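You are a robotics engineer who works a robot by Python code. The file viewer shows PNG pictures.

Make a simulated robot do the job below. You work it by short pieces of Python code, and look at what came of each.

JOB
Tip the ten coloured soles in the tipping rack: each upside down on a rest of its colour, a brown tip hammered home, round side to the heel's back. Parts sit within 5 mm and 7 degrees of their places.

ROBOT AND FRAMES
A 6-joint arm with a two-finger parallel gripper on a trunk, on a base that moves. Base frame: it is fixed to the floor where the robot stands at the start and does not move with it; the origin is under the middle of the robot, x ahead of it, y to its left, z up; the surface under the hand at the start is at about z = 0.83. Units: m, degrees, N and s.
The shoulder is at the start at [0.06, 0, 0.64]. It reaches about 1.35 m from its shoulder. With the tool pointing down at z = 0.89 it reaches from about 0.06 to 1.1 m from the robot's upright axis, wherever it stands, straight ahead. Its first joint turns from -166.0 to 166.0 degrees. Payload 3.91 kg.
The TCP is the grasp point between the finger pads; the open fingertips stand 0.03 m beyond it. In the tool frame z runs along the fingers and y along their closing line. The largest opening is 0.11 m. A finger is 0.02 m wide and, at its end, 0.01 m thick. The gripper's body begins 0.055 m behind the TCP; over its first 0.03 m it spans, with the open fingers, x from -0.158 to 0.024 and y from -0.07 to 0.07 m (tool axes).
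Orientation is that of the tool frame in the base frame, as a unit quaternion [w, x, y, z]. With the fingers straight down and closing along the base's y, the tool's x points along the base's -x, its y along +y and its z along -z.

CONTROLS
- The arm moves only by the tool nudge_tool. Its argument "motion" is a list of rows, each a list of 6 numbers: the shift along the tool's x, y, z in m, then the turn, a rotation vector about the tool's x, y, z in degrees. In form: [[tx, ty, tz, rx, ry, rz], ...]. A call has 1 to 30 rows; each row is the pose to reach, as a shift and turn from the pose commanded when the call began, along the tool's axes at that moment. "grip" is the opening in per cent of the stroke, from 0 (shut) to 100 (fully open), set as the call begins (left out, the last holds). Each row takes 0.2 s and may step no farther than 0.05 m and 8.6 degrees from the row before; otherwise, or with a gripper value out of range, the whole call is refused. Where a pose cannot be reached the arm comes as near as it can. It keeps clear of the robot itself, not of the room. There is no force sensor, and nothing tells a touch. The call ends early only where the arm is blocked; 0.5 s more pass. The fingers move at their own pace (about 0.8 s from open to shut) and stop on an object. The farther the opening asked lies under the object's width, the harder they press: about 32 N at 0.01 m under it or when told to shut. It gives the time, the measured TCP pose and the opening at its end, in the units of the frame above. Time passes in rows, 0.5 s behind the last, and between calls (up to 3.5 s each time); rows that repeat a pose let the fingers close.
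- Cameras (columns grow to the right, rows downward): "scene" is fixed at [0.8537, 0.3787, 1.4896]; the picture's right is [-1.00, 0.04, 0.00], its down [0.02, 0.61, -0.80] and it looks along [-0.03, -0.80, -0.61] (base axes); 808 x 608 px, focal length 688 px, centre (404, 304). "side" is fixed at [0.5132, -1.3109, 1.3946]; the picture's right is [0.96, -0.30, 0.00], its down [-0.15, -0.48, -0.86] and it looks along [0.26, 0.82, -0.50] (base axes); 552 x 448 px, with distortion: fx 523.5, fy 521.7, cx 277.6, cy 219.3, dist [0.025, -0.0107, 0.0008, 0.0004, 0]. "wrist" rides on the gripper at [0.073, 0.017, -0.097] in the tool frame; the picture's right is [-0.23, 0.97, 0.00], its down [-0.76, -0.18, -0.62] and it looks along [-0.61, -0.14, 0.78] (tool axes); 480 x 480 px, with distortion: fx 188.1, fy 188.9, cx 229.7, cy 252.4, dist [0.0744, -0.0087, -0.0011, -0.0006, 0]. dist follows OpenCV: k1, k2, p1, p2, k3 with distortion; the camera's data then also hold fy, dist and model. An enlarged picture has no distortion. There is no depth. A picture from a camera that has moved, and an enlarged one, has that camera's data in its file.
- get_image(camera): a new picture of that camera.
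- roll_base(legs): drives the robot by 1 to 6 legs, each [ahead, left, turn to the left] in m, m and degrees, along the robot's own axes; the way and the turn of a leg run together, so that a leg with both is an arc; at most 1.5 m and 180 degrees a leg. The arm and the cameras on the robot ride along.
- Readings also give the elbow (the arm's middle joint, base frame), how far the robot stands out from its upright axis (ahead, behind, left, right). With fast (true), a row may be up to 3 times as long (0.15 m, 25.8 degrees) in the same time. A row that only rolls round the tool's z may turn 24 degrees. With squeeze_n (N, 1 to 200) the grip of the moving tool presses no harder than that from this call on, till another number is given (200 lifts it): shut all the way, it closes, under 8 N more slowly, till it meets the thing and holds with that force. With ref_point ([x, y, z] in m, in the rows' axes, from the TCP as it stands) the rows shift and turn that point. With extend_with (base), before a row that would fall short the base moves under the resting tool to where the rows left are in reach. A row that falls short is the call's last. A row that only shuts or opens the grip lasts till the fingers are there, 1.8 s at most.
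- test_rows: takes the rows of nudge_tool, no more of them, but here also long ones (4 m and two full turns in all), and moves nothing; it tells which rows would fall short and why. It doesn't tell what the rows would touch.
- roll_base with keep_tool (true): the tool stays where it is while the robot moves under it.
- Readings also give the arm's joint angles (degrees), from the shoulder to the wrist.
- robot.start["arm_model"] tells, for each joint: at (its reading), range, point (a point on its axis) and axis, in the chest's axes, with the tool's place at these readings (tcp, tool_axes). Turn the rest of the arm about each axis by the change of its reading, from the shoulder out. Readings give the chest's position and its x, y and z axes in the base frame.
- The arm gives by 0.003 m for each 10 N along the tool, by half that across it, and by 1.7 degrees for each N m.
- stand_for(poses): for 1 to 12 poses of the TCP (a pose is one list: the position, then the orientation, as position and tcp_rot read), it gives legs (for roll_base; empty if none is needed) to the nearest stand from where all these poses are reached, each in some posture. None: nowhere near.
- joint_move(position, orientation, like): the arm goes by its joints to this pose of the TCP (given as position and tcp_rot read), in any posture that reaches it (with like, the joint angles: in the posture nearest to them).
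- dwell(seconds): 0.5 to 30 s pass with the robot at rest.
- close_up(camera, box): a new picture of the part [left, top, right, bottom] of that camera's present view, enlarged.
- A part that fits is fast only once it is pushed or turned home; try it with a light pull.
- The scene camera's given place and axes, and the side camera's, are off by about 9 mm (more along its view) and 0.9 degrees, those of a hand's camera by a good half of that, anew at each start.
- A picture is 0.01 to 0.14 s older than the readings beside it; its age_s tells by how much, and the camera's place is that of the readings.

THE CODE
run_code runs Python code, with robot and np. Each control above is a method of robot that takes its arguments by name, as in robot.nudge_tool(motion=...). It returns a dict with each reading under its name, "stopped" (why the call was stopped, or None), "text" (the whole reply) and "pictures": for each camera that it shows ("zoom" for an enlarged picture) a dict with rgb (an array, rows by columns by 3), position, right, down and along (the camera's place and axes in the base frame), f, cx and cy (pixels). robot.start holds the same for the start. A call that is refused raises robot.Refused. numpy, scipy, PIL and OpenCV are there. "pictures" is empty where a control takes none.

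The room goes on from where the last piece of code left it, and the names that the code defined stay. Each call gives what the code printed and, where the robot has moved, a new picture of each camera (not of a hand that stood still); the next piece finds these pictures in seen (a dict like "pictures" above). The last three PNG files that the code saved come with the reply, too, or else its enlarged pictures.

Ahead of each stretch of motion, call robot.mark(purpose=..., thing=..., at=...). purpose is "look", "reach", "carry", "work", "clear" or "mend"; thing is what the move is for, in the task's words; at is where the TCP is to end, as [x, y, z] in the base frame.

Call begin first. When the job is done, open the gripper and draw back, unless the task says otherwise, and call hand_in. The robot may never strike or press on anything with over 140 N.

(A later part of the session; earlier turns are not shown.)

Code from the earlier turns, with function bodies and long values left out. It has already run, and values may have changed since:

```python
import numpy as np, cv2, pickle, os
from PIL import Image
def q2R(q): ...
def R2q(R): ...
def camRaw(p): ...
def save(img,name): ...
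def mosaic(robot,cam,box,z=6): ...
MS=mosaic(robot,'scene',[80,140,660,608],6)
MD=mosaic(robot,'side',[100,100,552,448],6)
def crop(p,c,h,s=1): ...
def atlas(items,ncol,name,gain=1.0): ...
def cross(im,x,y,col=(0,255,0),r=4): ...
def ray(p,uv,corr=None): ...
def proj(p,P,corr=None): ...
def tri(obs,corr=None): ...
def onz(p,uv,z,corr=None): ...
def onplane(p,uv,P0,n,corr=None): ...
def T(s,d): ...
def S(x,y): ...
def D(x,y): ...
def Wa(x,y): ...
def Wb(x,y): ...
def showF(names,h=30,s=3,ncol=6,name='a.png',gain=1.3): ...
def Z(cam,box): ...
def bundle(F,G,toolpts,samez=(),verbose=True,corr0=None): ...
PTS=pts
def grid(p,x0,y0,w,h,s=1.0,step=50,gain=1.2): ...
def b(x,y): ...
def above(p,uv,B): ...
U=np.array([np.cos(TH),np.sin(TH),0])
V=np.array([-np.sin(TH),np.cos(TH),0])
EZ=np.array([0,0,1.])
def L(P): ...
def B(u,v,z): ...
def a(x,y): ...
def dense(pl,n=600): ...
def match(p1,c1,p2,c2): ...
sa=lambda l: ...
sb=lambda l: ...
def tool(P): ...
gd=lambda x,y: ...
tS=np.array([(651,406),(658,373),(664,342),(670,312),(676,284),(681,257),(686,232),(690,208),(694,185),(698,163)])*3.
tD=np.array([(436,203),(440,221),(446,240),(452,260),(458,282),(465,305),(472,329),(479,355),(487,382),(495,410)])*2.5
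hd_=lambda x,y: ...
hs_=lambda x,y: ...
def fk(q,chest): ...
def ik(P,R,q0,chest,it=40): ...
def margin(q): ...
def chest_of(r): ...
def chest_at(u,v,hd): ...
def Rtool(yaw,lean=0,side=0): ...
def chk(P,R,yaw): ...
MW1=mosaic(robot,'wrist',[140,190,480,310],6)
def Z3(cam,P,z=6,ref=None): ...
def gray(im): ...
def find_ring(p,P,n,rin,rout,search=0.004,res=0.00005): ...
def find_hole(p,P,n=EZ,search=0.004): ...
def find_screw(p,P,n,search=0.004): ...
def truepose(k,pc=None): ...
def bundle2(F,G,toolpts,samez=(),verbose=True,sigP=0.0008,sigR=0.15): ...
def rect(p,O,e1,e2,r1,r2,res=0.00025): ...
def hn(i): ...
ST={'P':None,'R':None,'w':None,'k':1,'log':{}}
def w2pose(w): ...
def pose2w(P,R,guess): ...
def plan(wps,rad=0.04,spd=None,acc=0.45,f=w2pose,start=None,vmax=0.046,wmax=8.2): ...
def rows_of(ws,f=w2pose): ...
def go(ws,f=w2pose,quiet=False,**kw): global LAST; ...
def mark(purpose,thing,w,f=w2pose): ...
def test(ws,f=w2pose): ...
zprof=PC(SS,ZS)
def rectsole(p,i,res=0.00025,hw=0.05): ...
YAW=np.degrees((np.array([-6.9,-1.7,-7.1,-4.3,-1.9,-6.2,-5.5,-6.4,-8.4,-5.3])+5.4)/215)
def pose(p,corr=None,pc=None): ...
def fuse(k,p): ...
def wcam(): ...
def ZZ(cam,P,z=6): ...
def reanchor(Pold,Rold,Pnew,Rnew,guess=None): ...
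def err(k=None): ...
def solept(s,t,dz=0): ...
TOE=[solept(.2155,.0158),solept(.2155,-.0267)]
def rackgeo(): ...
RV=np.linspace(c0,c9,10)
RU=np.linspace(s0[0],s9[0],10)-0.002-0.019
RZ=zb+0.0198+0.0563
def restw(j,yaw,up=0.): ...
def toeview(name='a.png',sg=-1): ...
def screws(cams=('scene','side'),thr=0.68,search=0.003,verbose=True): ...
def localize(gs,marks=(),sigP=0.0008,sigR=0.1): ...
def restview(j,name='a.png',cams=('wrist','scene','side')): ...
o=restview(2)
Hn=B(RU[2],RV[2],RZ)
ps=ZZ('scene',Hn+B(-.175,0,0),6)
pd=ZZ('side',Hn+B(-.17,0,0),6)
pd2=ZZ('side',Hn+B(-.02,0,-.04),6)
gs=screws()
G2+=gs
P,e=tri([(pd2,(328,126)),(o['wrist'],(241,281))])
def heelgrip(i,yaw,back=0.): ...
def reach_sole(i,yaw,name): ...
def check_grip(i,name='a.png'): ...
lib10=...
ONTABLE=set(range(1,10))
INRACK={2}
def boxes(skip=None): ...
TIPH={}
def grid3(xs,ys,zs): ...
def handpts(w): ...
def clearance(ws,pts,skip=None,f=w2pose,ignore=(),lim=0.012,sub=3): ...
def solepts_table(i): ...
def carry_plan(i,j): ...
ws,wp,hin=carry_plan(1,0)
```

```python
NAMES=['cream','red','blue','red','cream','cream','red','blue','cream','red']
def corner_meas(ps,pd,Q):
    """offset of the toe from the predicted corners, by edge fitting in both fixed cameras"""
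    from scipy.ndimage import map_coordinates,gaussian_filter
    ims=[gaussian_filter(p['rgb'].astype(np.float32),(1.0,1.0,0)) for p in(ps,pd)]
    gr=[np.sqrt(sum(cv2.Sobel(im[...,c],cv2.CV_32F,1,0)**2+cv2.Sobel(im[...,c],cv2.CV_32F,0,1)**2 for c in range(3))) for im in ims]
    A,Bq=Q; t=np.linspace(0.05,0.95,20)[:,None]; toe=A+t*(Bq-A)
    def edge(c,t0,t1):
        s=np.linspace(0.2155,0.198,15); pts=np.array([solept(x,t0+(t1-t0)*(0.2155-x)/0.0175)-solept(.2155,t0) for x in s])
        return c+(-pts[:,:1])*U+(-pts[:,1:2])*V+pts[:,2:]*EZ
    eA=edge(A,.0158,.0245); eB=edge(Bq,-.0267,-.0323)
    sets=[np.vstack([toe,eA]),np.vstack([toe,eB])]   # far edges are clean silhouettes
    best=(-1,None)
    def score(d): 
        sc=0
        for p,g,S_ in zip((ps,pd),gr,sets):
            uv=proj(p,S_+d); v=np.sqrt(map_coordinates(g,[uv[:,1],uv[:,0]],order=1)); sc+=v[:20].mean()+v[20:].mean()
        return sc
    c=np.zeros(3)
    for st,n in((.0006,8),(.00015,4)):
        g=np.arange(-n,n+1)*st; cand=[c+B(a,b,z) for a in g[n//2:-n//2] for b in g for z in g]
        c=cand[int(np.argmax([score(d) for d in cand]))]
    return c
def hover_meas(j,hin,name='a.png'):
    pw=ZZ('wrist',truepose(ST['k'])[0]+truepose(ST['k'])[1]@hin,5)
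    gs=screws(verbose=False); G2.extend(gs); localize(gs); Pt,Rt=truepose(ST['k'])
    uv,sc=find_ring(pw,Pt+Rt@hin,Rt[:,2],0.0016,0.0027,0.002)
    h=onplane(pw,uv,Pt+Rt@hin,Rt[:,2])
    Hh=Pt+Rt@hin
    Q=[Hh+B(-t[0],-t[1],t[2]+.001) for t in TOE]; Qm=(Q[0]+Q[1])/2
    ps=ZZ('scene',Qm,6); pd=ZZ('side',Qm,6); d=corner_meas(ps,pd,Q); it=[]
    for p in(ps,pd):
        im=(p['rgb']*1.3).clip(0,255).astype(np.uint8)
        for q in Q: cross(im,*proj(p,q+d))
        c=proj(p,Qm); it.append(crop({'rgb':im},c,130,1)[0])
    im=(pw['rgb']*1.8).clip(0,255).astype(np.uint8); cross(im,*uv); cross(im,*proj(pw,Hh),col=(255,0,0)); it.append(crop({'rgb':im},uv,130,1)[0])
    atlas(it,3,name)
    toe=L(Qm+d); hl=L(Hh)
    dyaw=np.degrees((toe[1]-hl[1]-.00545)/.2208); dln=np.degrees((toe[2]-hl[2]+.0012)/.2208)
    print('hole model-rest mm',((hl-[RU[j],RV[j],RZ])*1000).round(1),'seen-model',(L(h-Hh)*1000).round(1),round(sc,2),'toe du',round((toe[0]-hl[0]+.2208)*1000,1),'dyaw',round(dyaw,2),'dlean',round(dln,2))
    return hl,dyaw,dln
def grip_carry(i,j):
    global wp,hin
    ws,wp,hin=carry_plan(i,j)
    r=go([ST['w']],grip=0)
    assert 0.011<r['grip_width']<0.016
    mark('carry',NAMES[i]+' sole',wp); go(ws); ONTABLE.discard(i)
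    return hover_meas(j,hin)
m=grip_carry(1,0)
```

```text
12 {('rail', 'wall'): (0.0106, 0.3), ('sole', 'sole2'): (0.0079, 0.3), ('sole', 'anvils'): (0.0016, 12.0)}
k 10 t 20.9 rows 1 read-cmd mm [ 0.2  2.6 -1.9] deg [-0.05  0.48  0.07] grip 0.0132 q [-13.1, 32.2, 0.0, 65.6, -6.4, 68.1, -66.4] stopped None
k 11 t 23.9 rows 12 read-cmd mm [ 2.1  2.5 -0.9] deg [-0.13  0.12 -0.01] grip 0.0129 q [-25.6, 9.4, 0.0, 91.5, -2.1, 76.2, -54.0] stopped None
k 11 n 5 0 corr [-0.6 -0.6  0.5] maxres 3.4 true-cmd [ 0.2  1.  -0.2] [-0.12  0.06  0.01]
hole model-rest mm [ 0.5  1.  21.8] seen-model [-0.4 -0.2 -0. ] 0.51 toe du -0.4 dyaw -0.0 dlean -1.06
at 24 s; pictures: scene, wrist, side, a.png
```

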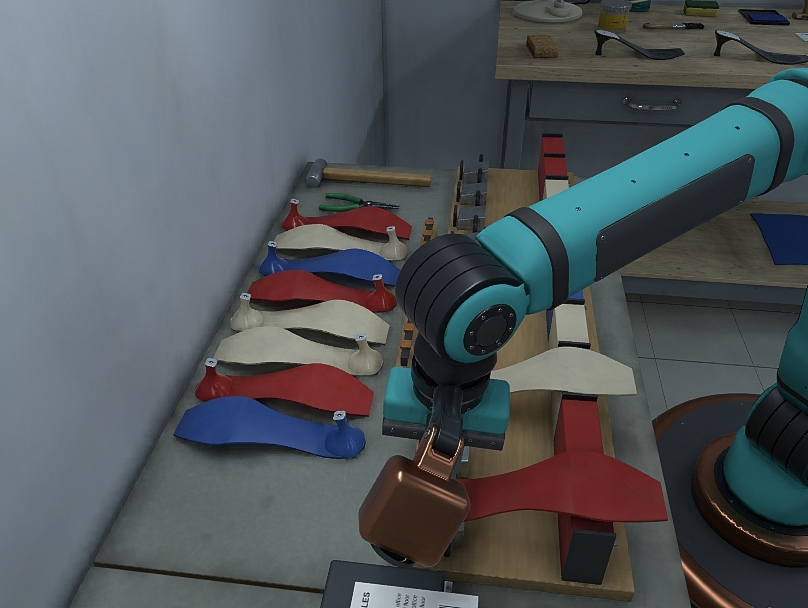

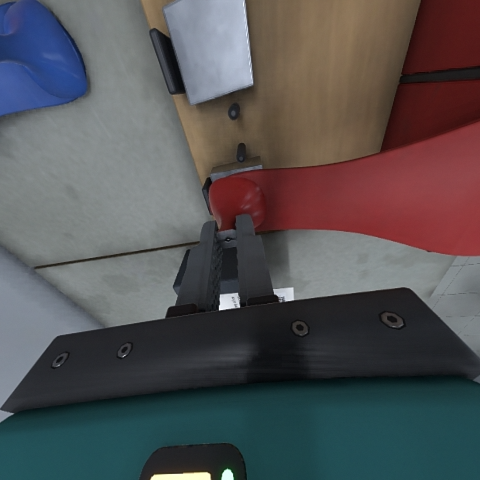

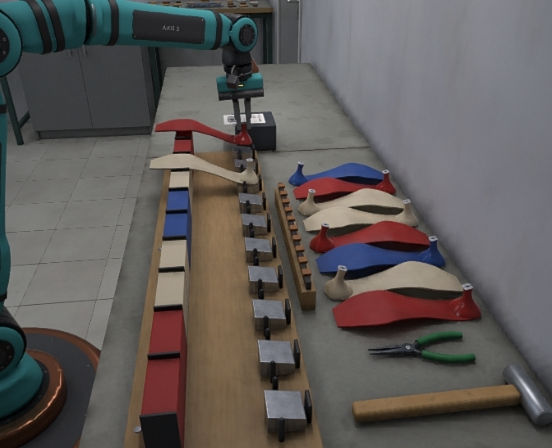

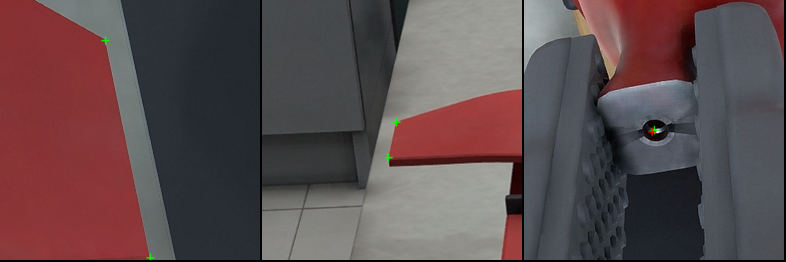

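```python
def set_down(i,j,m):
    hl,dyaw,dln=m; assert abs(dyaw)<4 and abs(dln)<4
    w=ST['w'].copy(); h0=ST['P']+ST['R']@hin; w[3]+=dyaw; w[4]+=dln
    tgt=h0+B(*(np.array([RU[j]+.0003,RV[j],RZ+.0002])-hl)); w[:3]=L(tgt-Rtool(*w[3:])@hin)
    mark('carry',NAMES[i]+' sole',w); go(plan([w+[0,0,.013,0,0,0],w],spd=[.3,.2],rad=.005))
    mark('clear',NAMES[i]+' sole',w); go([w],grip=36); INRACK.add(j)
def seatview(j,name='b.png'):
    Hn=B(RU[j]+.0003,RV[j],RZ); p=ZZ('scene',Hn+B(-.1,0,-.02),3.2 if j<3 else 4) if j<6 else ZZ('side',Hn+B(-.1,0,-.02),3)
    im=(p['rgb']*1.3).clip(0,255).astype(np.uint8)
    for q in [Hn]+[Hn+B(-t[0],-t[1],t[2]+.0015) for t in TOE]: cross(im,*proj(p,q))
    c=proj(p,Hn+B(-.1,0,-.02)); y=int(np.clip(c[1]-130,0,im.shape[0]-260)); save(im[y:y+260],name)
set_down(1,0,m); seatview(0)
reach_sole(2,90,'blue sole'); pw=check_grip(2)
```

```text
k 12 t 25.2 rows 3 read-cmd mm [ 0.8  0.9 -1.7] deg [-0.06  0.04  0.08] grip 0.0129 q [-25.3, 9.9, 0.0, 93.2, -1.3, 75.0, -54.4] stopped None
k 13 t 25.7 rows 1 read-cmd mm [ 0.7  0.7 -2.2] deg [-0.05  0.04 -0.08] grip 0.0393 q [-25.3, 9.9, 0.0, 93.2, -1.3, 75.0, -54.4] stopped None
k 14 t 28.2 rows 10 read-cmd mm [-0.2  0.8 -1.6] deg [-0.13  0.13 -0.24] grip 0.0393 q [-10.5, 21.0, 0.0, 82.9, 4.1, 87.2, -69.6] stopped None
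k 14 n 5 0 corr [ 0.1 -0.2  0.5] maxres 3.1 true-cmd [-0.2  0.7 -0.2] [-0.18  0.05 -0.09]
hole in tool mm [ 0.6 -0.2 13.8]
at 28 s; pictures: scene, wrist, side, b.png, a.png
```

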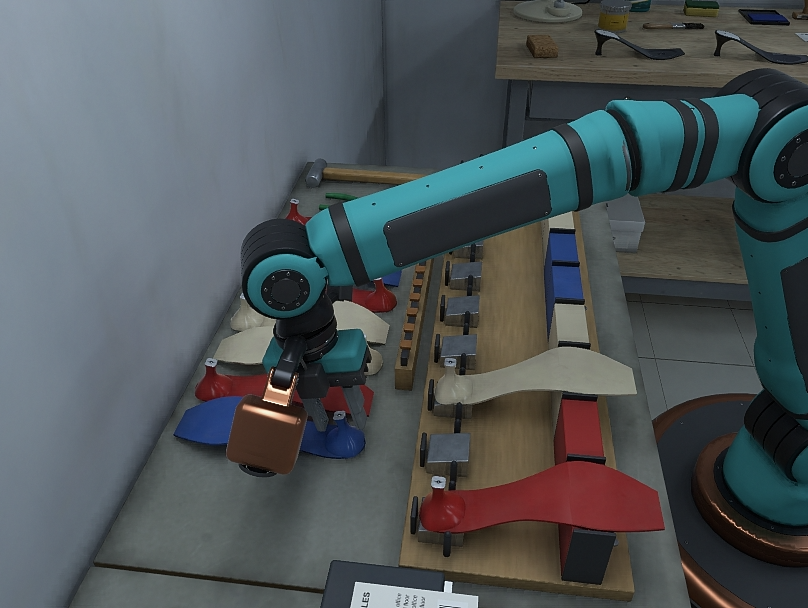

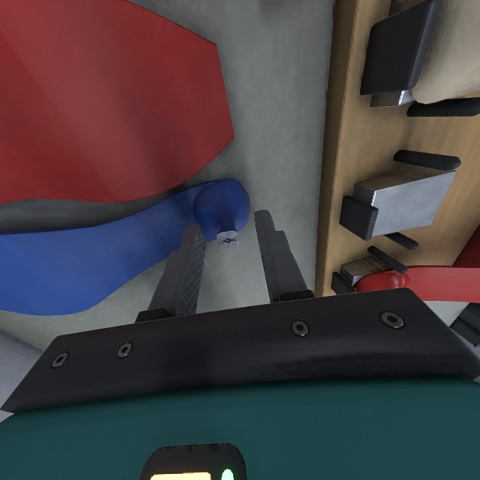

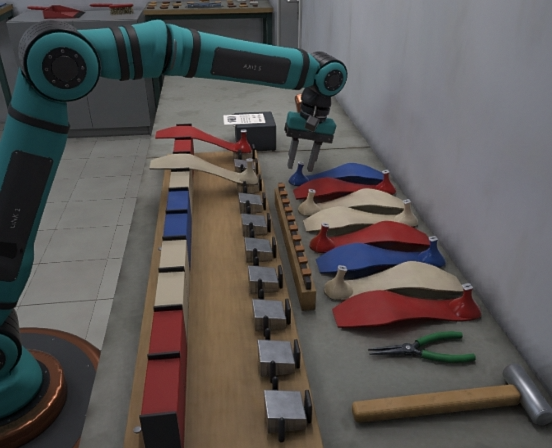

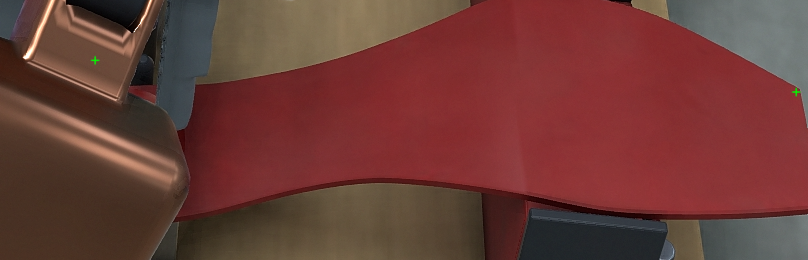

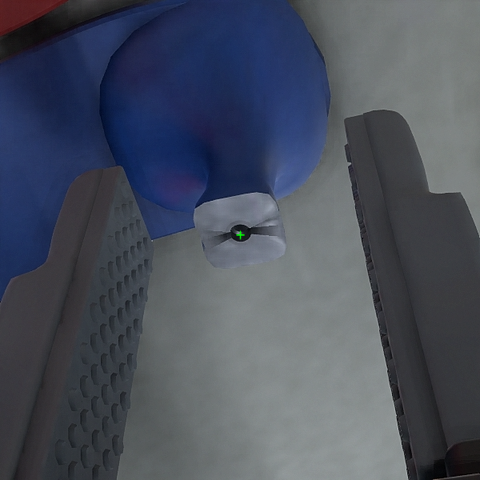

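```python
ws,wp,hin=carry_plan(2,4); print(ws[:8])
if len(ws)<=30: m=grip_carry(2,4)
```

```text
26 {('sole', 'sole3'): (0.008, 0.3), ('sole', 'anvils'): (0.0015, 26.0)}
[[  0.9353  -0.0497   0.9003  89.5258 -10.5051   0.    ]
 [  0.9304  -0.0546   0.9333  88.2157  -6.7768   0.    ]
 [  0.9191  -0.0661   0.9716  84.5991  -2.0276   0.    ]
 [  0.9104  -0.0788   0.988   77.0827  -0.0087   0.    ]
 [  0.9052  -0.0896   0.9879  68.9071  -0.0175   0.    ]
 [  0.8999  -0.1003   0.9879  60.7315  -0.0269   0.    ]
 [  0.8946  -0.111    0.9878  52.5558  -0.0363   0.    ]
 [  0.8894  -0.1217   0.9878  44.3801  -0.0457   0.    ]]
26 {('sole', 'sole3'): (0.008, 0.3), ('sole', 'anvils'): (0.0015, 26.0)}
k 15 t 28.9 rows 1 read-cmd mm [-0.2  0.6 -1.1] deg [-0.22  0.2  -0.23] grip 0.0129 q [-10.5, 21.0, 0.0, 82.9, 4.1, 87.4, -69.6] stopped None
k 16 t 34.8 rows 26 read-cmd mm [ 0.8 -0.  -1.2] deg [ 0.15 -0.02  0.24] grip 0.0129 q [7.0, -1.5, 0.0, 104.2, 0.1, 77.2, 92.8] stopped None
k 16 n 4 0 corr [ 0.4 -0.   0.3] maxres 2.2 true-cmd [ 0.3 -0.3 -0.4] [0.15 0.06 0.23]
hole model-rest mm [ 0.6 -0.2 21.6] seen-model [0.1 2.5 0. ] 0.29 toe du -0.4 dyaw -0.58 dlean 0.07
at 35 s; pictures: scene, wrist, side, a.png
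```

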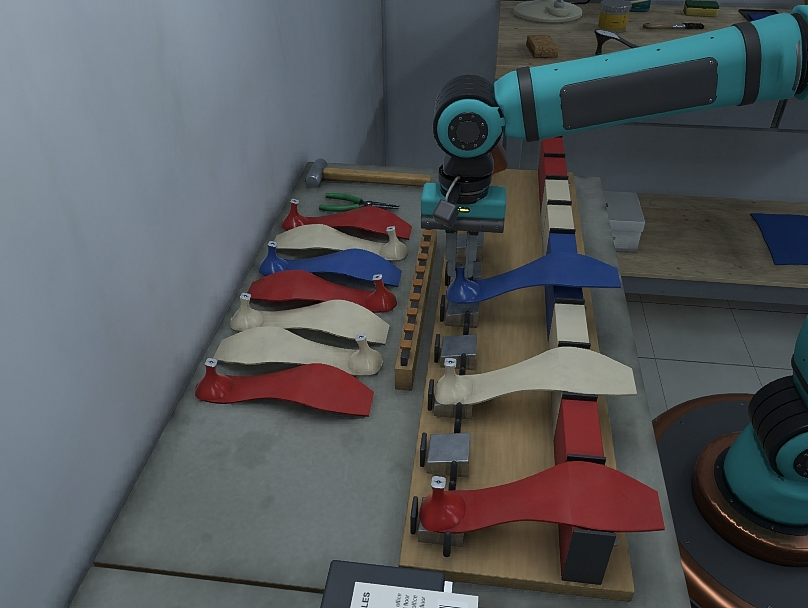

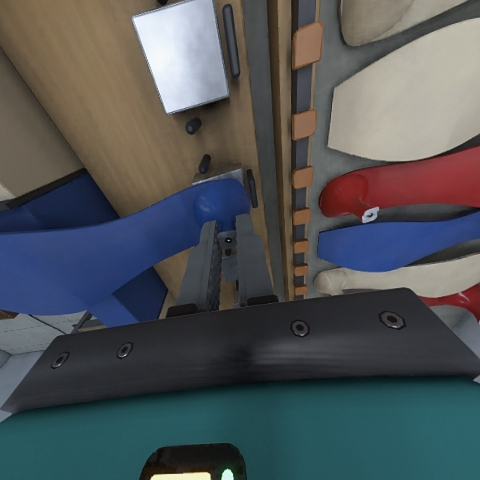

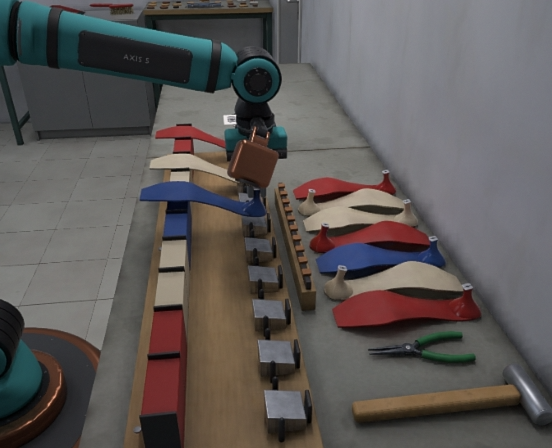

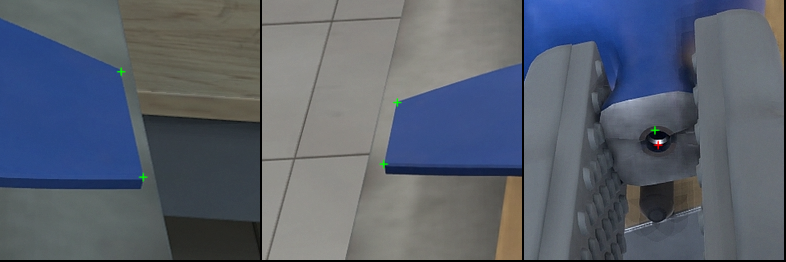

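```python
set_down(2,4,m)
reach_sole(3,-90,'red sole'); pw=check_grip(3); seatview(4)
```

```text
k 17 t 35.7 rows 3 read-cmd mm [ 0.3 -0.7  0.4] deg [0.15 0.04 0.02] grip 0.0129 q [6.9, -1.2, 0.0, 106.2, 0.1, 75.0, 93.5] stopped None
k 18 t 36.2 rows 1 read-cmd mm [ 0.3 -1.   0.2] deg [0.15 0.04 0.02] grip 0.0392 q [7.0, -1.2, 0.0, 106.2, 0.1, 75.0, 93.4] stopped None
k 19 t 39.4 rows 13 read-cmd mm [ 0.6  2.1 -0.4] deg [-0.21  0.05  0.24] grip 0.0392 q [-4.0, 27.0, 0.0, 74.1, -4.3, 63.9, 104.8] stopped None
k 19 n 3 0 corr [-0.  -0.3  0.2] maxres 0.3 true-cmd [-0.6  0.9 -0.1] [-0.14  0.19  0.19]
hole in tool mm [-0.9  1.1 14.1]
at 39 s; pictures: scene, wrist, side, a.png, b.png
```

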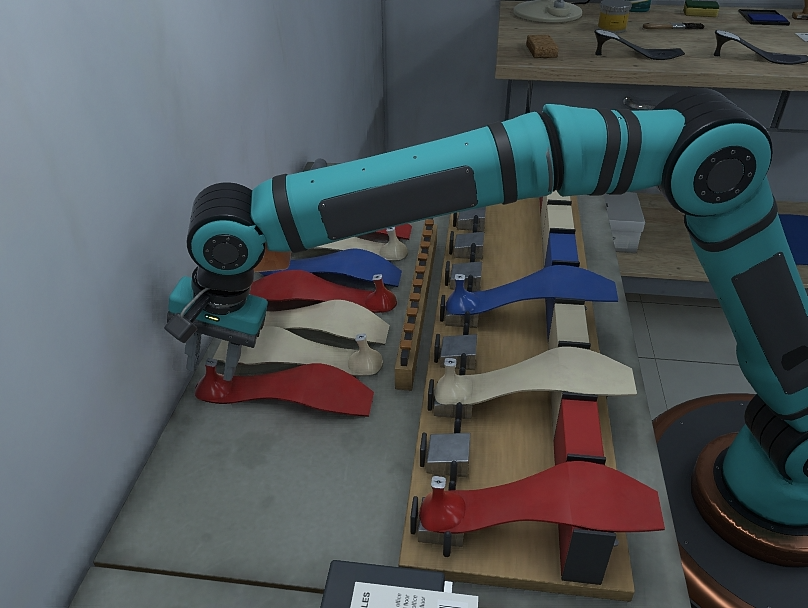

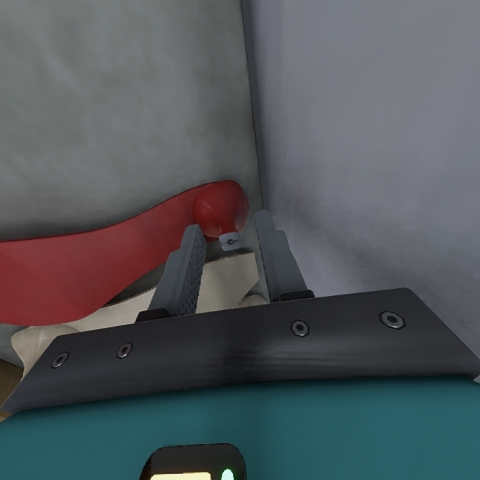

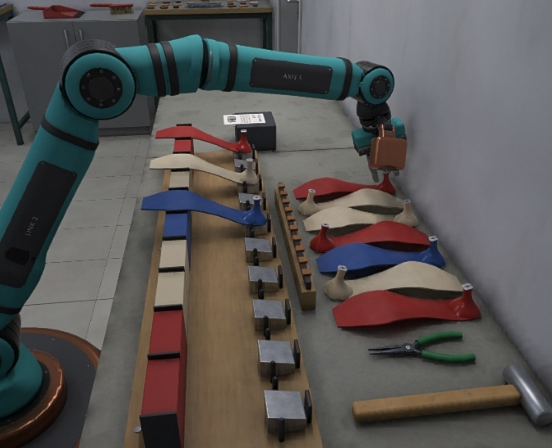

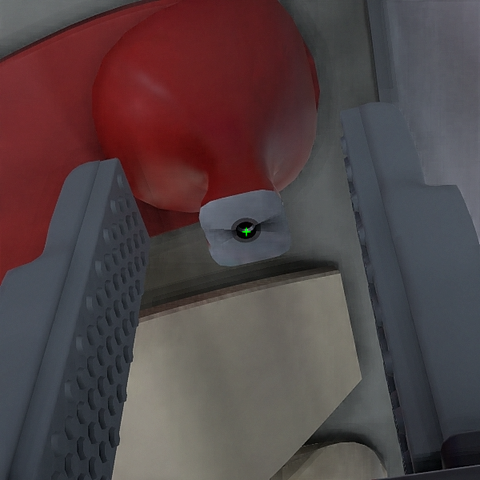

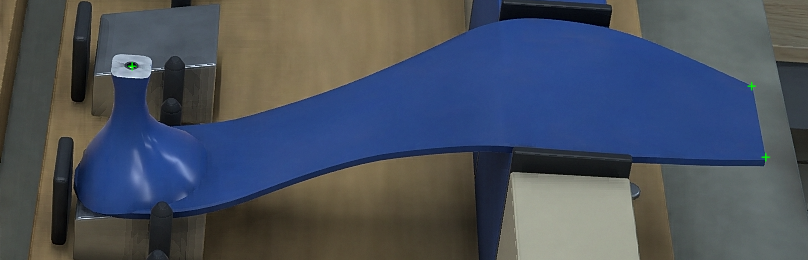

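```python
def cycle(i,j,nxt=None):
    m=grip_carry(i,j); os.replace('a.png','c.png')
    hl,dyaw,dln=m
    assert np.abs(hl-[RU[j],RV[j],RZ+.022]).max()<.004 and abs(dyaw)<1.5 and abs(dln)<2.2,'look first'
    set_down(i,j,m)
    if nxt is not None:
        reach_sole(nxt,round(ST['w'][3]/90)*90,NAMES[nxt]+' sole'); check_grip(nxt); 
    seatview(j)
cycle(3,1,4)
```

```text
12 {('rail', 'wall'): (0.0109, 0.3), ('sole', 'sole4'): (0.0103, 0.3), ('sole', 'anvils'): (0.0017, 12.0)}
k 20 t 39.9 rows 1 read-cmd mm [ 0.7  2.4 -0.6] deg [-0.3   0.3   0.15] grip 0.0135 q [-4.0, 27.0, 0.0, 74.0, -4.3, 64.0, 104.8] stopped None
k 21 t 42.8 rows 12 read-cmd mm [ 0.7  1.9 -2. ] deg [-0.12 -0.04  0.08] grip 0.0132 q [-18.9, 4.7, 0.0, 97.4, -1.8, 74.9, 119.2] stopped None
k 21 n 3 0 corr [-0.5  0.2  1.2] maxres 2.2 true-cmd [-0.2  1.2 -0.3] [-0.07  0.02  0.07]
hole model-rest mm [ 0.1  1.2 21.7] seen-model [-0.4  1.8 -0. ] 0.29 toe du -0.6 dyaw -0.23 dlean -1.02
k 22 t 43.9 rows 3 read-cmd mm [1.5 2.6 0.3] deg [0.1  0.09 0.23] grip 0.0132 q [-18.5, 5.2, 0.0, 98.9, -1.0, 73.7, 118.6] stopped None
k 23 t 44.6 rows 1 read-cmd mm [1.6 2.5 0.1] deg [0.1  0.09 0.23] grip 0.0393 q [-18.5, 5.3, 0.0, 98.9, -1.0, 73.8, 118.6] stopped None
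k 24 t 47.2 rows 10 read-cmd mm [ 0.4  0.6 -1.6] deg [ 0.05 -0.09  0.32] grip 0.0393 q [0.1, 17.1, 0.0, 88.6, 2.0, 85.8, 98.3] stopped None
k 24 n 4 0 corr [ 0.2 -0.   0.4] maxres 0.8 true-cmd [-0.3  0.6 -0.6] [ 0.11 -0.09  0.24]
hole in tool mm [-0.7  0.2 13.3]
at 47 s; pictures: scene, wrist, side, c.png, a.png, b.png
```

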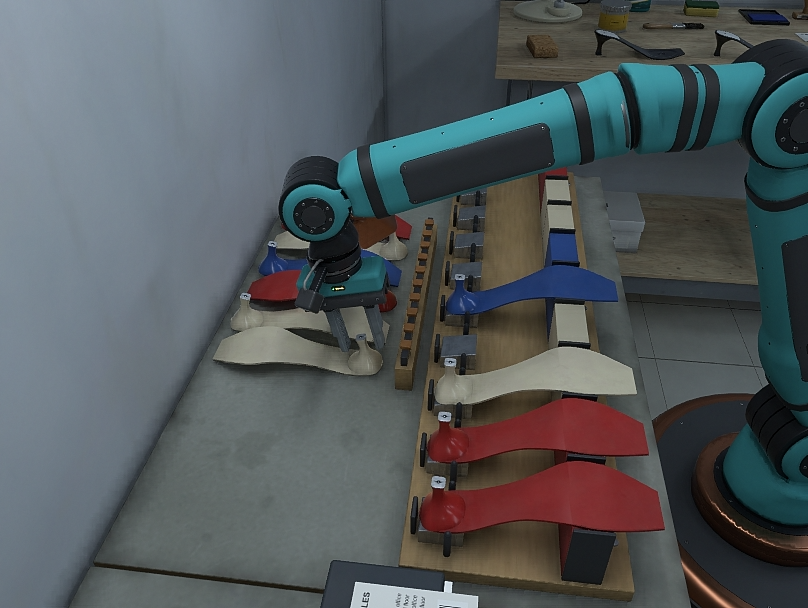

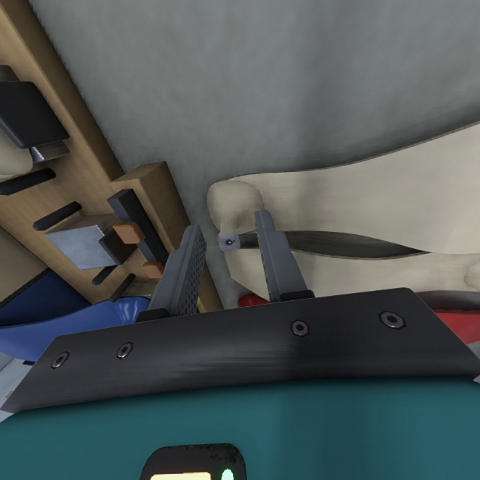

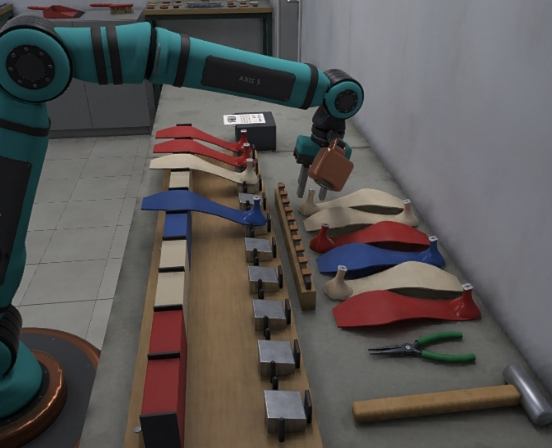

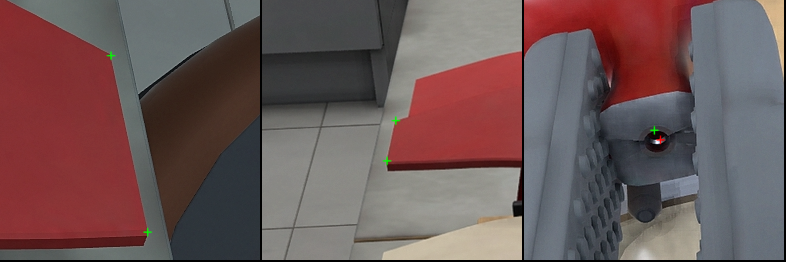

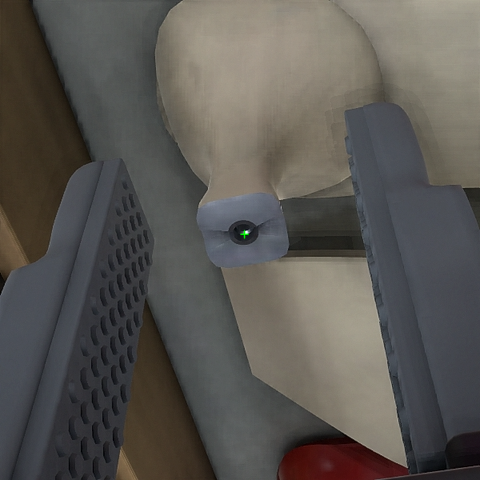

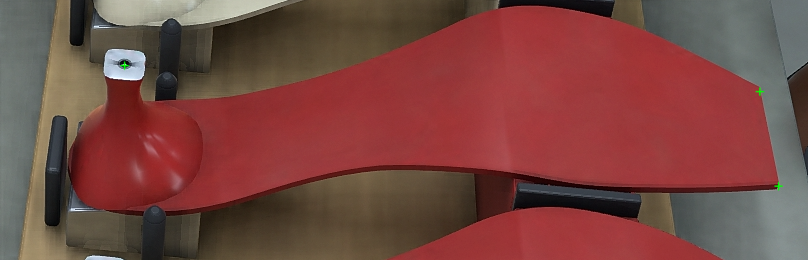

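```python
import inspect
def carry_plan(i,j):
    Pt,Rt=truepose(ST['k']); hin=(PTS['H%d'%i]-Pt)@Rt; hin[1]=0 if i%2==0 else (-0.0003 if ST['w'][3]>0 else 0.0003)
    g=ST['w'].copy(); yaw=round(g[3]/90)*90
    if i%2==0: y2=-yaw; ln=0.2
    else: y2=yaw; ln=2.5
    R=Rtool(y2,ln-0.2,0); wp=np.r_[L(B(RU[j]+.0003,RV[j],RZ)-R@hin),y2,ln-0.2,0]
    up=lambda d: wp+[0,0,d,0,0,0]
    if i%2==0: wps=[g+[0,0,.03,0,3,0],np.r_[.915,g[1]+.08*(wp[1]-g[1]),.99,g[3]+(y2-g[3])*.03,0,0],up(.062),up(.022)]; rad=[.02,.04,.02]; spd=[.6,.9,1,.5]
    else: wps=[g+[-.008,0,.04,0,-2.5,0],np.r_[1.085,g[1]+.05*(wp[1]-g[1]),.995,y2,ln+1,0],up(.064),up(.022)]; rad=[.02,.04,.02]; spd=[.6,.9,1,.5]
    ws=plan(wps,rad=rad,spd=spd)
    pts=handpts(.014); pts['sole']=(solepts_table(i)-Pt)@Rt
    c=clearance(ws,pts,skip=i,ignore=[('sole','table'),('sole','anvils')]); print(len(ws),c)
    assert len(ws)<=30 and all(v[0]>0.004 for v in c.values())
    return ws,wp,hin
cycle(4,3,5)
```

```text
27 {('sole', 'sole5'): (0.0066, 0.3), ('sole', 'toerests'): (0.0117, 27.0)}
k 25 t 47.7 rows 1 read-cmd mm [ 0.4  0.7 -1.8] deg [ 0.07 -0.01 -0.17] grip 0.0131 q [0.1, 17.1, 0.0, 88.6, 2.1, 85.8, 98.8] stopped None
k 26 t 53.6 rows 27 read-cmd mm [ 0.3  0.1 -0.4] deg [ 0.06  0.25 -0.24] grip 0.013 q [-2.0, -0.3, 0.0, 103.0, 0.1, 77.4, -77.9] stopped None
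k 26 n 5 0 corr [ 0.1 -0.9 -0.1] maxres 2.6 true-cmd [-0.2 -0.6 -0.1] [-0.    0.24 -0.24]
hole model-rest mm [ 0.1 -0.6 21.9] seen-model [-0.  -0.2  0. ] 0.69 toe du -0.3 dyaw 0.16 dlean 0.18
k 27 t 54.6 rows 3 read-cmd mm [0.5 2.  0.9] deg [-0.    0.18  0.02] grip 0.013 q [-2.2, 0.0, 0.0, 105.0, 0.0, 74.8, -78.1] stopped None
k 28 t 55.1 rows 1 read-cmd mm [0.5 2.1 0.7] deg [-0.    0.18  0.02] grip 0.0391 q [-2.2, 0.0, 0.0, 105.0, 0.0, 74.9, -78.1] stopped None
k 29 t 58.5 rows 12 read-cmd mm [ 0.1 -0.6 -1.1] deg [ 0.08  0.26 -0.1 ] grip 0.0391 q [6.0, 24.7, 0.0, 77.7, -1.0, 62.2, -85.4] stopped None
k 29 n 6 0 corr [0.6 0.2 0.2] maxres 3.4 true-cmd [-0.   0.1 -0.5] [ 0.04  0.24 -0.11]
hole in tool mm [ 0.  -0.7 13.6]
at 59 s; pictures: scene, wrist, side, c.png, a.png, b.png
```

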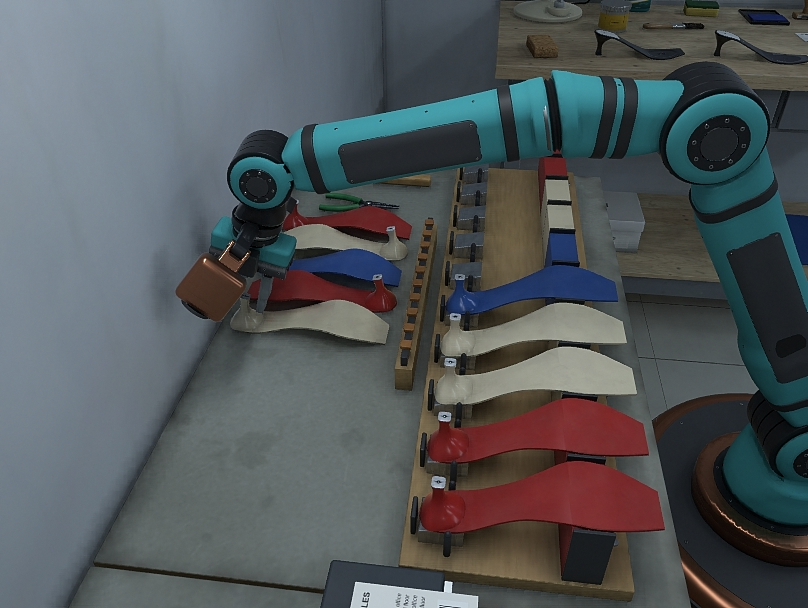

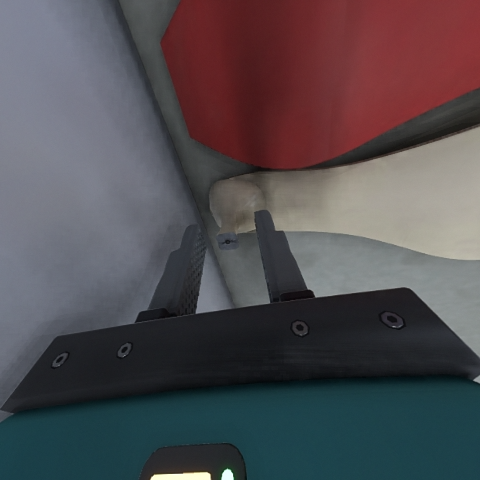

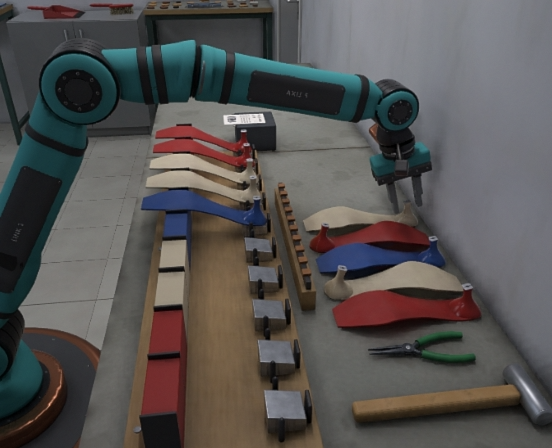

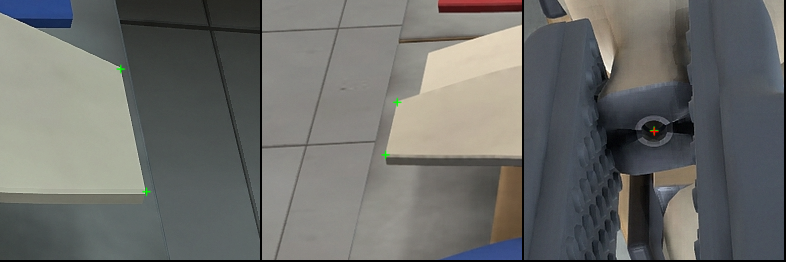

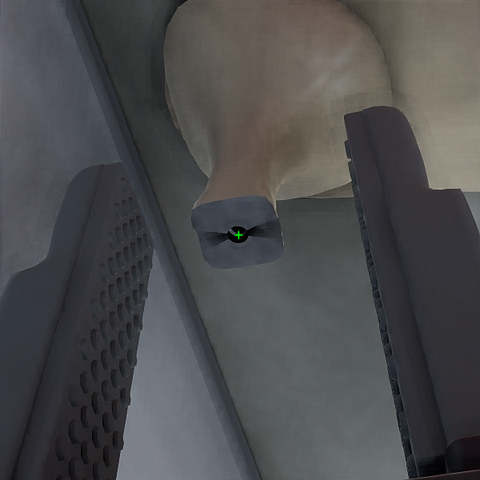

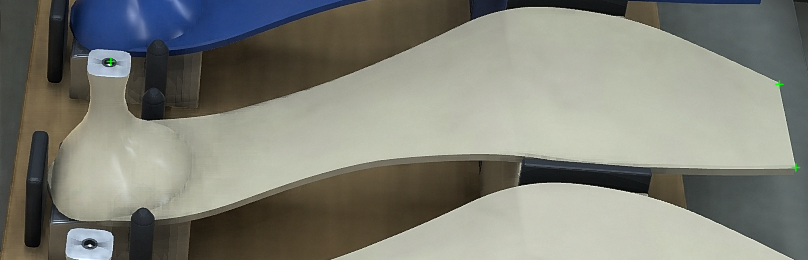

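```python
cycle(5,6,6)
def tipfit():
    out=[]
    for i in range(10):
        P,e=tri([(MS,tS[i]),(MD,tD[i])]); out.append(L(P))
    out=np.array(out); n=np.arange(10); c=np.polyfit(n,out[:,1],1); print(out.mean(0),c)
    return [B(out[:,0].mean(),np.polyval(c,i),out[:,2].mean()) for i in n]
T0=tipfit()
TV={}
def tipviews(idx,name='c.png'):
    it=[]
    for i in idx:
        p=ZZ('wrist',T0[i],6); TV.setdefault(i,[]).append(p); im=rect(p,T0[i],U,-V,(-.013,.013),(-.013,.013),0.00013).copy(); cv2.putText(im,str(i),(4,18),0,.6,(255,255,0),1); it.append(im)
    atlas(it,5,name,1.4)
tipviews([5,6,7,8,9])
```

```text
14 {('rail', 'wall'): (0.0109, 0.3), ('sole', 'sole6'): (0.0076, 0.3), ('sole', 'strip'): (0.0107, 2.3)}
k 30 t 59.3 rows 1 read-cmd mm [ 0.4  0.8 -0.7] deg [ 0.23  0.44 -0.08] grip 0.0134 q [6.0, 24.7, 0.0, 77.7, -0.9, 62.3, -85.4] stopped None
k 31 t 62.7 rows 14 read-cmd mm [0.3 0.8 0. ] deg [0.19 0.04 0.09] grip 0.0134 q [25.1, -0.5, 0.0, 103.2, 0.9, 75.1, -105.5] stopped None
k 31 n 4 0 corr [ 0.3 -0.9  0.4] maxres 2.6 true-cmd [ 0.  -0.3  1.2] [ 0.18 -0.07  0.16]
hole model-rest mm [ 0.3 -0.2 23.2] seen-model [-0.4 -0.9 -0. ] 0.68 toe du -0.4 dyaw -0.39 dlean -0.01
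k 32 t 63.5 rows 3 read-cmd mm [ 2.1 -0.4  1.5] deg [0.17 0.19 0.07] grip 0.0134 q [25.1, -0.1, 0.0, 105.0, 0.8, 72.9, -105.0] stopped None
k 33 t 64.1 rows 1 read-cmd mm [0.5 0.4 0.4] deg [0.19 0.03 0.07] grip 0.0394 q [25.0, -0.1, 0.0, 105.3, 0.8, 72.6, -105.0] stopped None
k 34 t 66.6 rows 10 read-cmd mm [ 0.8  0.9 -0.1] deg [-0.14  0.12  0.16] grip 0.0394 q [11.0, 16.2, 0.0, 89.9, -0.3, 85.8, -91.1] stopped None
k 34 n 5 0 corr [ 0.5 -0.8  0.1] maxres 2.8 true-cmd [0.6 0.4 0.4] [-0.17  0.01  0.11]
hole in tool mm [ 0.3  0.5 14.5]
[ 0.867  -0.3431  0.8813] [-0.036  -0.1812]
at 67 s; pictures: scene, wrist, side, a.png, b.png, c.png
```

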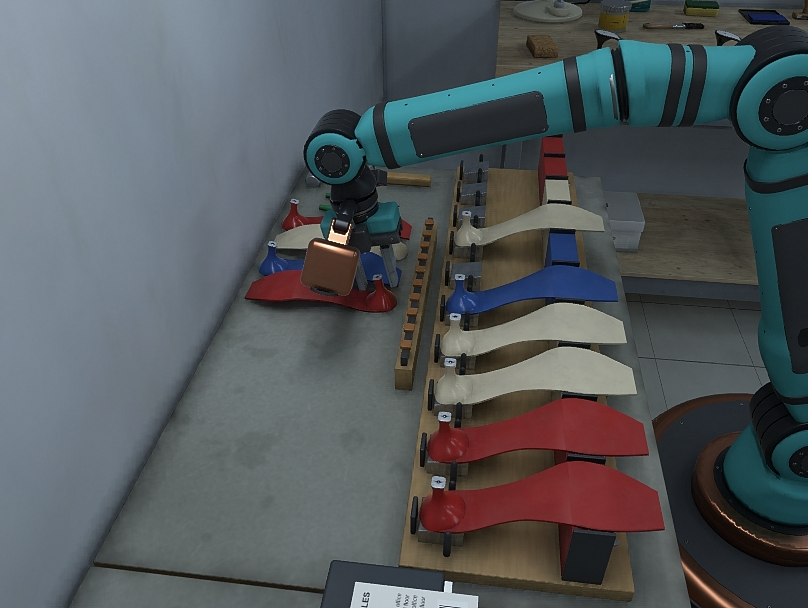

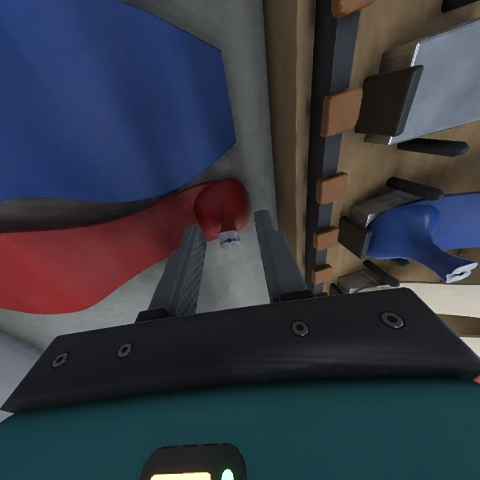

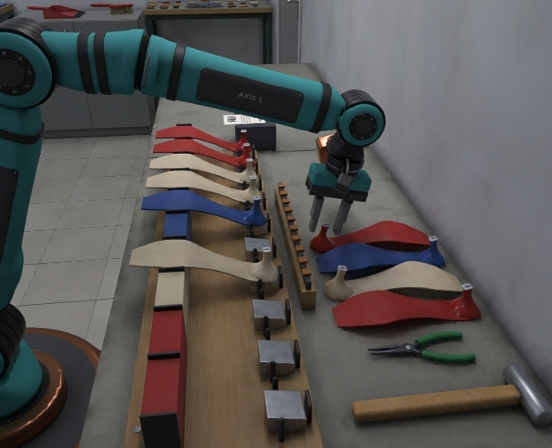

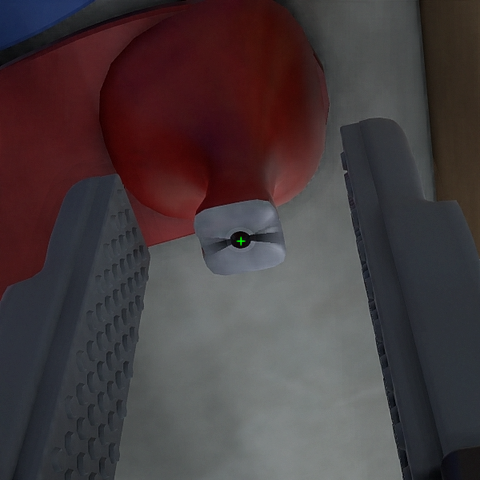

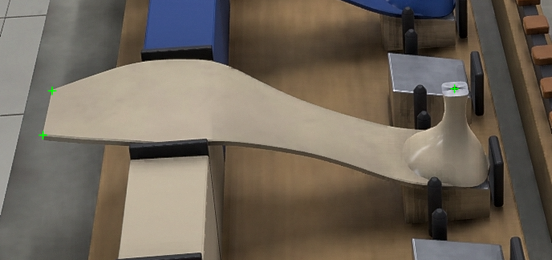

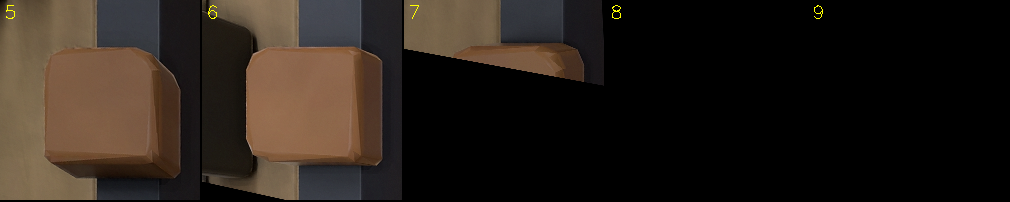

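```python
tipviews([2,3,4],'d.png'); d1=np.array(Image.open('d.png'))
def cycle(i,j,nxt=None,tips=()):
    m=grip_carry(i,j); os.replace('a.png','c.png')
    hl,dyaw,dln=m
    assert np.abs(hl-[RU[j],RV[j],RZ+.022]).max()<.004 and abs(dyaw)<1.5 and abs(dln)<2.2,'look first'
    set_down(i,j,m)
    if tips: tipviews(tips,'d.png')
    if nxt is not None:
        reach_sole(nxt,round(ST['w'][3]/90)*90,NAMES[nxt]+' sole'); check_grip(nxt); 
    seatview(j)
cycle(6,8,7)
save(d1,'d.png')
```

```text
27 {('sole', 'sole7'): (0.0086, 0.3)}
k 35 t 67.1 rows 1 read-cmd mm [ 0.8  0.4 -0.3] deg [-0.05  0.22  0.22] grip 0.0131 q [11.1, 16.2, 0.0, 89.8, -0.2, 85.9, -91.2] stopped None
k 36 t 73.2 rows 27 read-cmd mm [ 0. -0. -0.] deg [ 0.25 -0.06  0.17] grip 0.013 q [40.3, 7.1, 0.0, 94.4, 0.1, 78.4, 59.5] stopped None
k 36 n 2 0 corr [ 0.8 -0.6  0.7] maxres 1.4 true-cmd [ 0.5 -0.8  0.9] [ 0.26 -0.01  0.14]
hole model-rest mm [ 0.8 -0.7 22.9] seen-model [0.2 1.5 0. ] 0.3 toe du -0.4 dyaw 0.12 dlean -0.28
k 37 t 74.1 rows 3 read-cmd mm [-0.8 -0.2  0.4] deg [ 0.06 -0.03 -0.03] grip 0.013 q [40.3, 7.3, 0.0, 96.4, 0.0, 76.3, 59.5] stopped None
k 38 t 74.7 rows 1 read-cmd mm [-0.4 -0.4 -1.1] deg [ 0.13  0.05 -0.03] grip 0.0391 q [40.3, 7.4, 0.0, 96.4, 0.0, 76.4, 59.5] stopped None
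k 39 t 78.1 rows 14 read-cmd mm [ 0.3  1.4 -0.7] deg [0.12 0.18 0.19] grip 0.0391 q [16.1, 24.9, 0.0, 77.3, 2.0, 62.2, 83.2] stopped None
k 39 n 5 0 corr [0.4 0.  0.1] maxres 2.6 true-cmd [ 0.5  0.8 -0.2] [0.1  0.15 0.25]
hole in tool mm [-0.8  0.1 13.7]
at 78 s; pictures: scene, wrist, side, a.png, b.png, d.png
```

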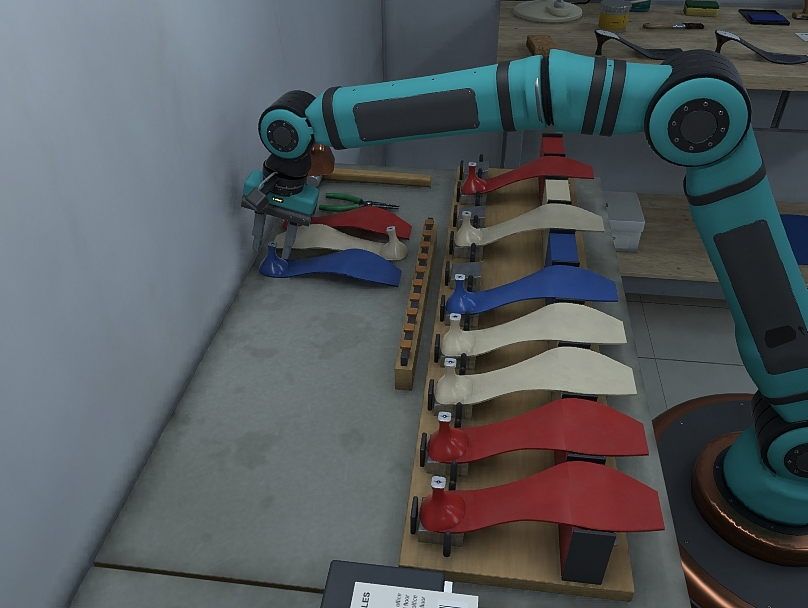

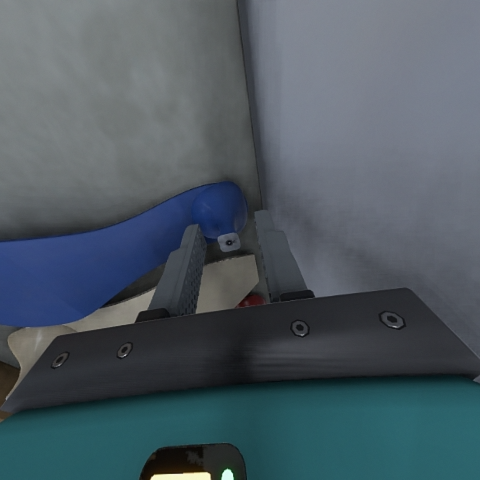

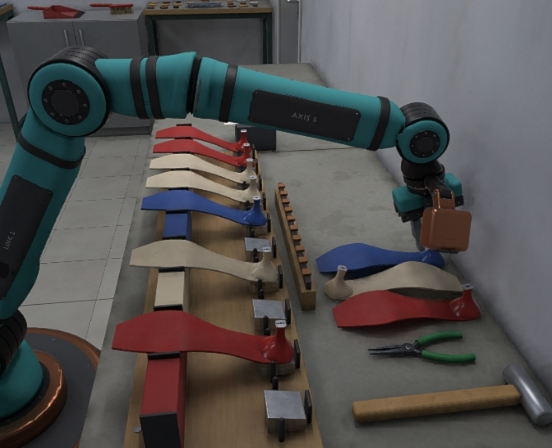

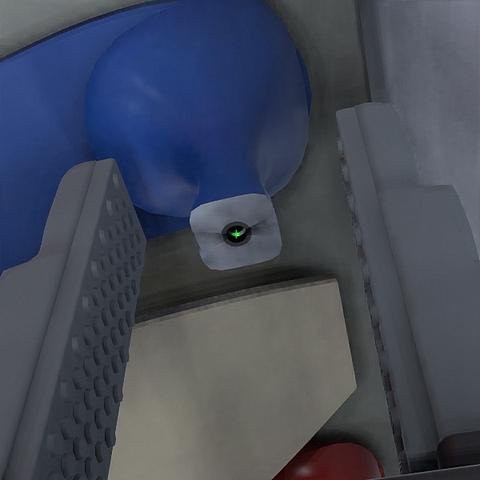

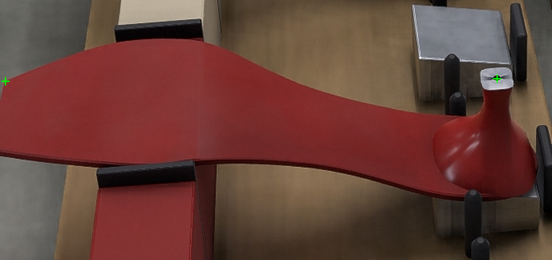

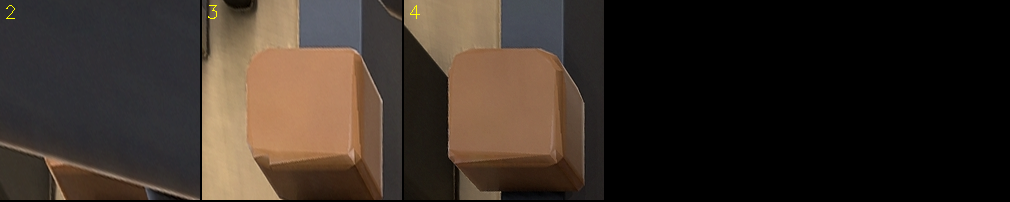

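```python
cycle(7,5,8,tips=[5,6,7,8,9])
im=np.array(Image.open('d.png')); save(im,'d.png')
```

```text
12 {('rail', 'wall'): (0.0109, 0.3), ('sole', 'sole8'): (0.0065, 0.3)}
k 40 t 78.8 rows 1 read-cmd mm [0.8 0.1 0. ] deg [0.18 0.6  0.13] grip 0.0134 q [16.1, 25.1, 0.0, 77.0, 2.0, 62.8, 83.2] stopped None
k 41 t 81.6 rows 12 read-cmd mm [ 0.7 -0.2 -0.2] deg [ 0.05 -0.13 -0.24] grip 0.0132 q [16.0, -2.2, 0.0, 105.0, 0.3, 74.6, 84.0] stopped None
k 41 n 4 0 corr [0.6 0.2 0.1] maxres 1.6 true-cmd [0.4 0.1 0.5] [ 0.07 -0.1  -0.13]
hole model-rest mm [ 0.7  0.1 22.5] seen-model [-0.2  2.3 -0. ] 0.31 toe du -0.4 dyaw 0.12 dlean -0.98
k 42 t 82.7 rows 3 read-cmd mm [ 1.7 -0.2  1. ] deg [-0.21 -0.    0.13] grip 0.0132 q [15.8, -1.4, 0.0, 106.5, -0.1, 73.6, 83.7] stopped None
k 43 t 83.2 rows 1 read-cmd mm [ 1.8 -0.7  0.8] deg [-0.23  0.16  0.13] grip 0.0395 q [15.9, -1.4, 0.0, 106.5, 0.0, 73.6, 83.7] stopped None
k 44 t 85.5 rows 9 read-cmd mm [ 2.2 -0.1 -1.5] deg [0.17 0.23 0.07] grip 0.0395 q [22.1, 17.9, 0.0, 87.6, -2.3, 86.3, 79.0] stopped None
k 44 n 4 0 corr [ 0.2  1.  -0.1] maxres 1.4 true-cmd [ 0.7  0.6 -0.9] [0.24 0.28 0.06]
hole in tool mm [-0.7 -0.8 13.3]
at 85 s; pictures: scene, wrist, side, a.png, b.png, d.png
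```

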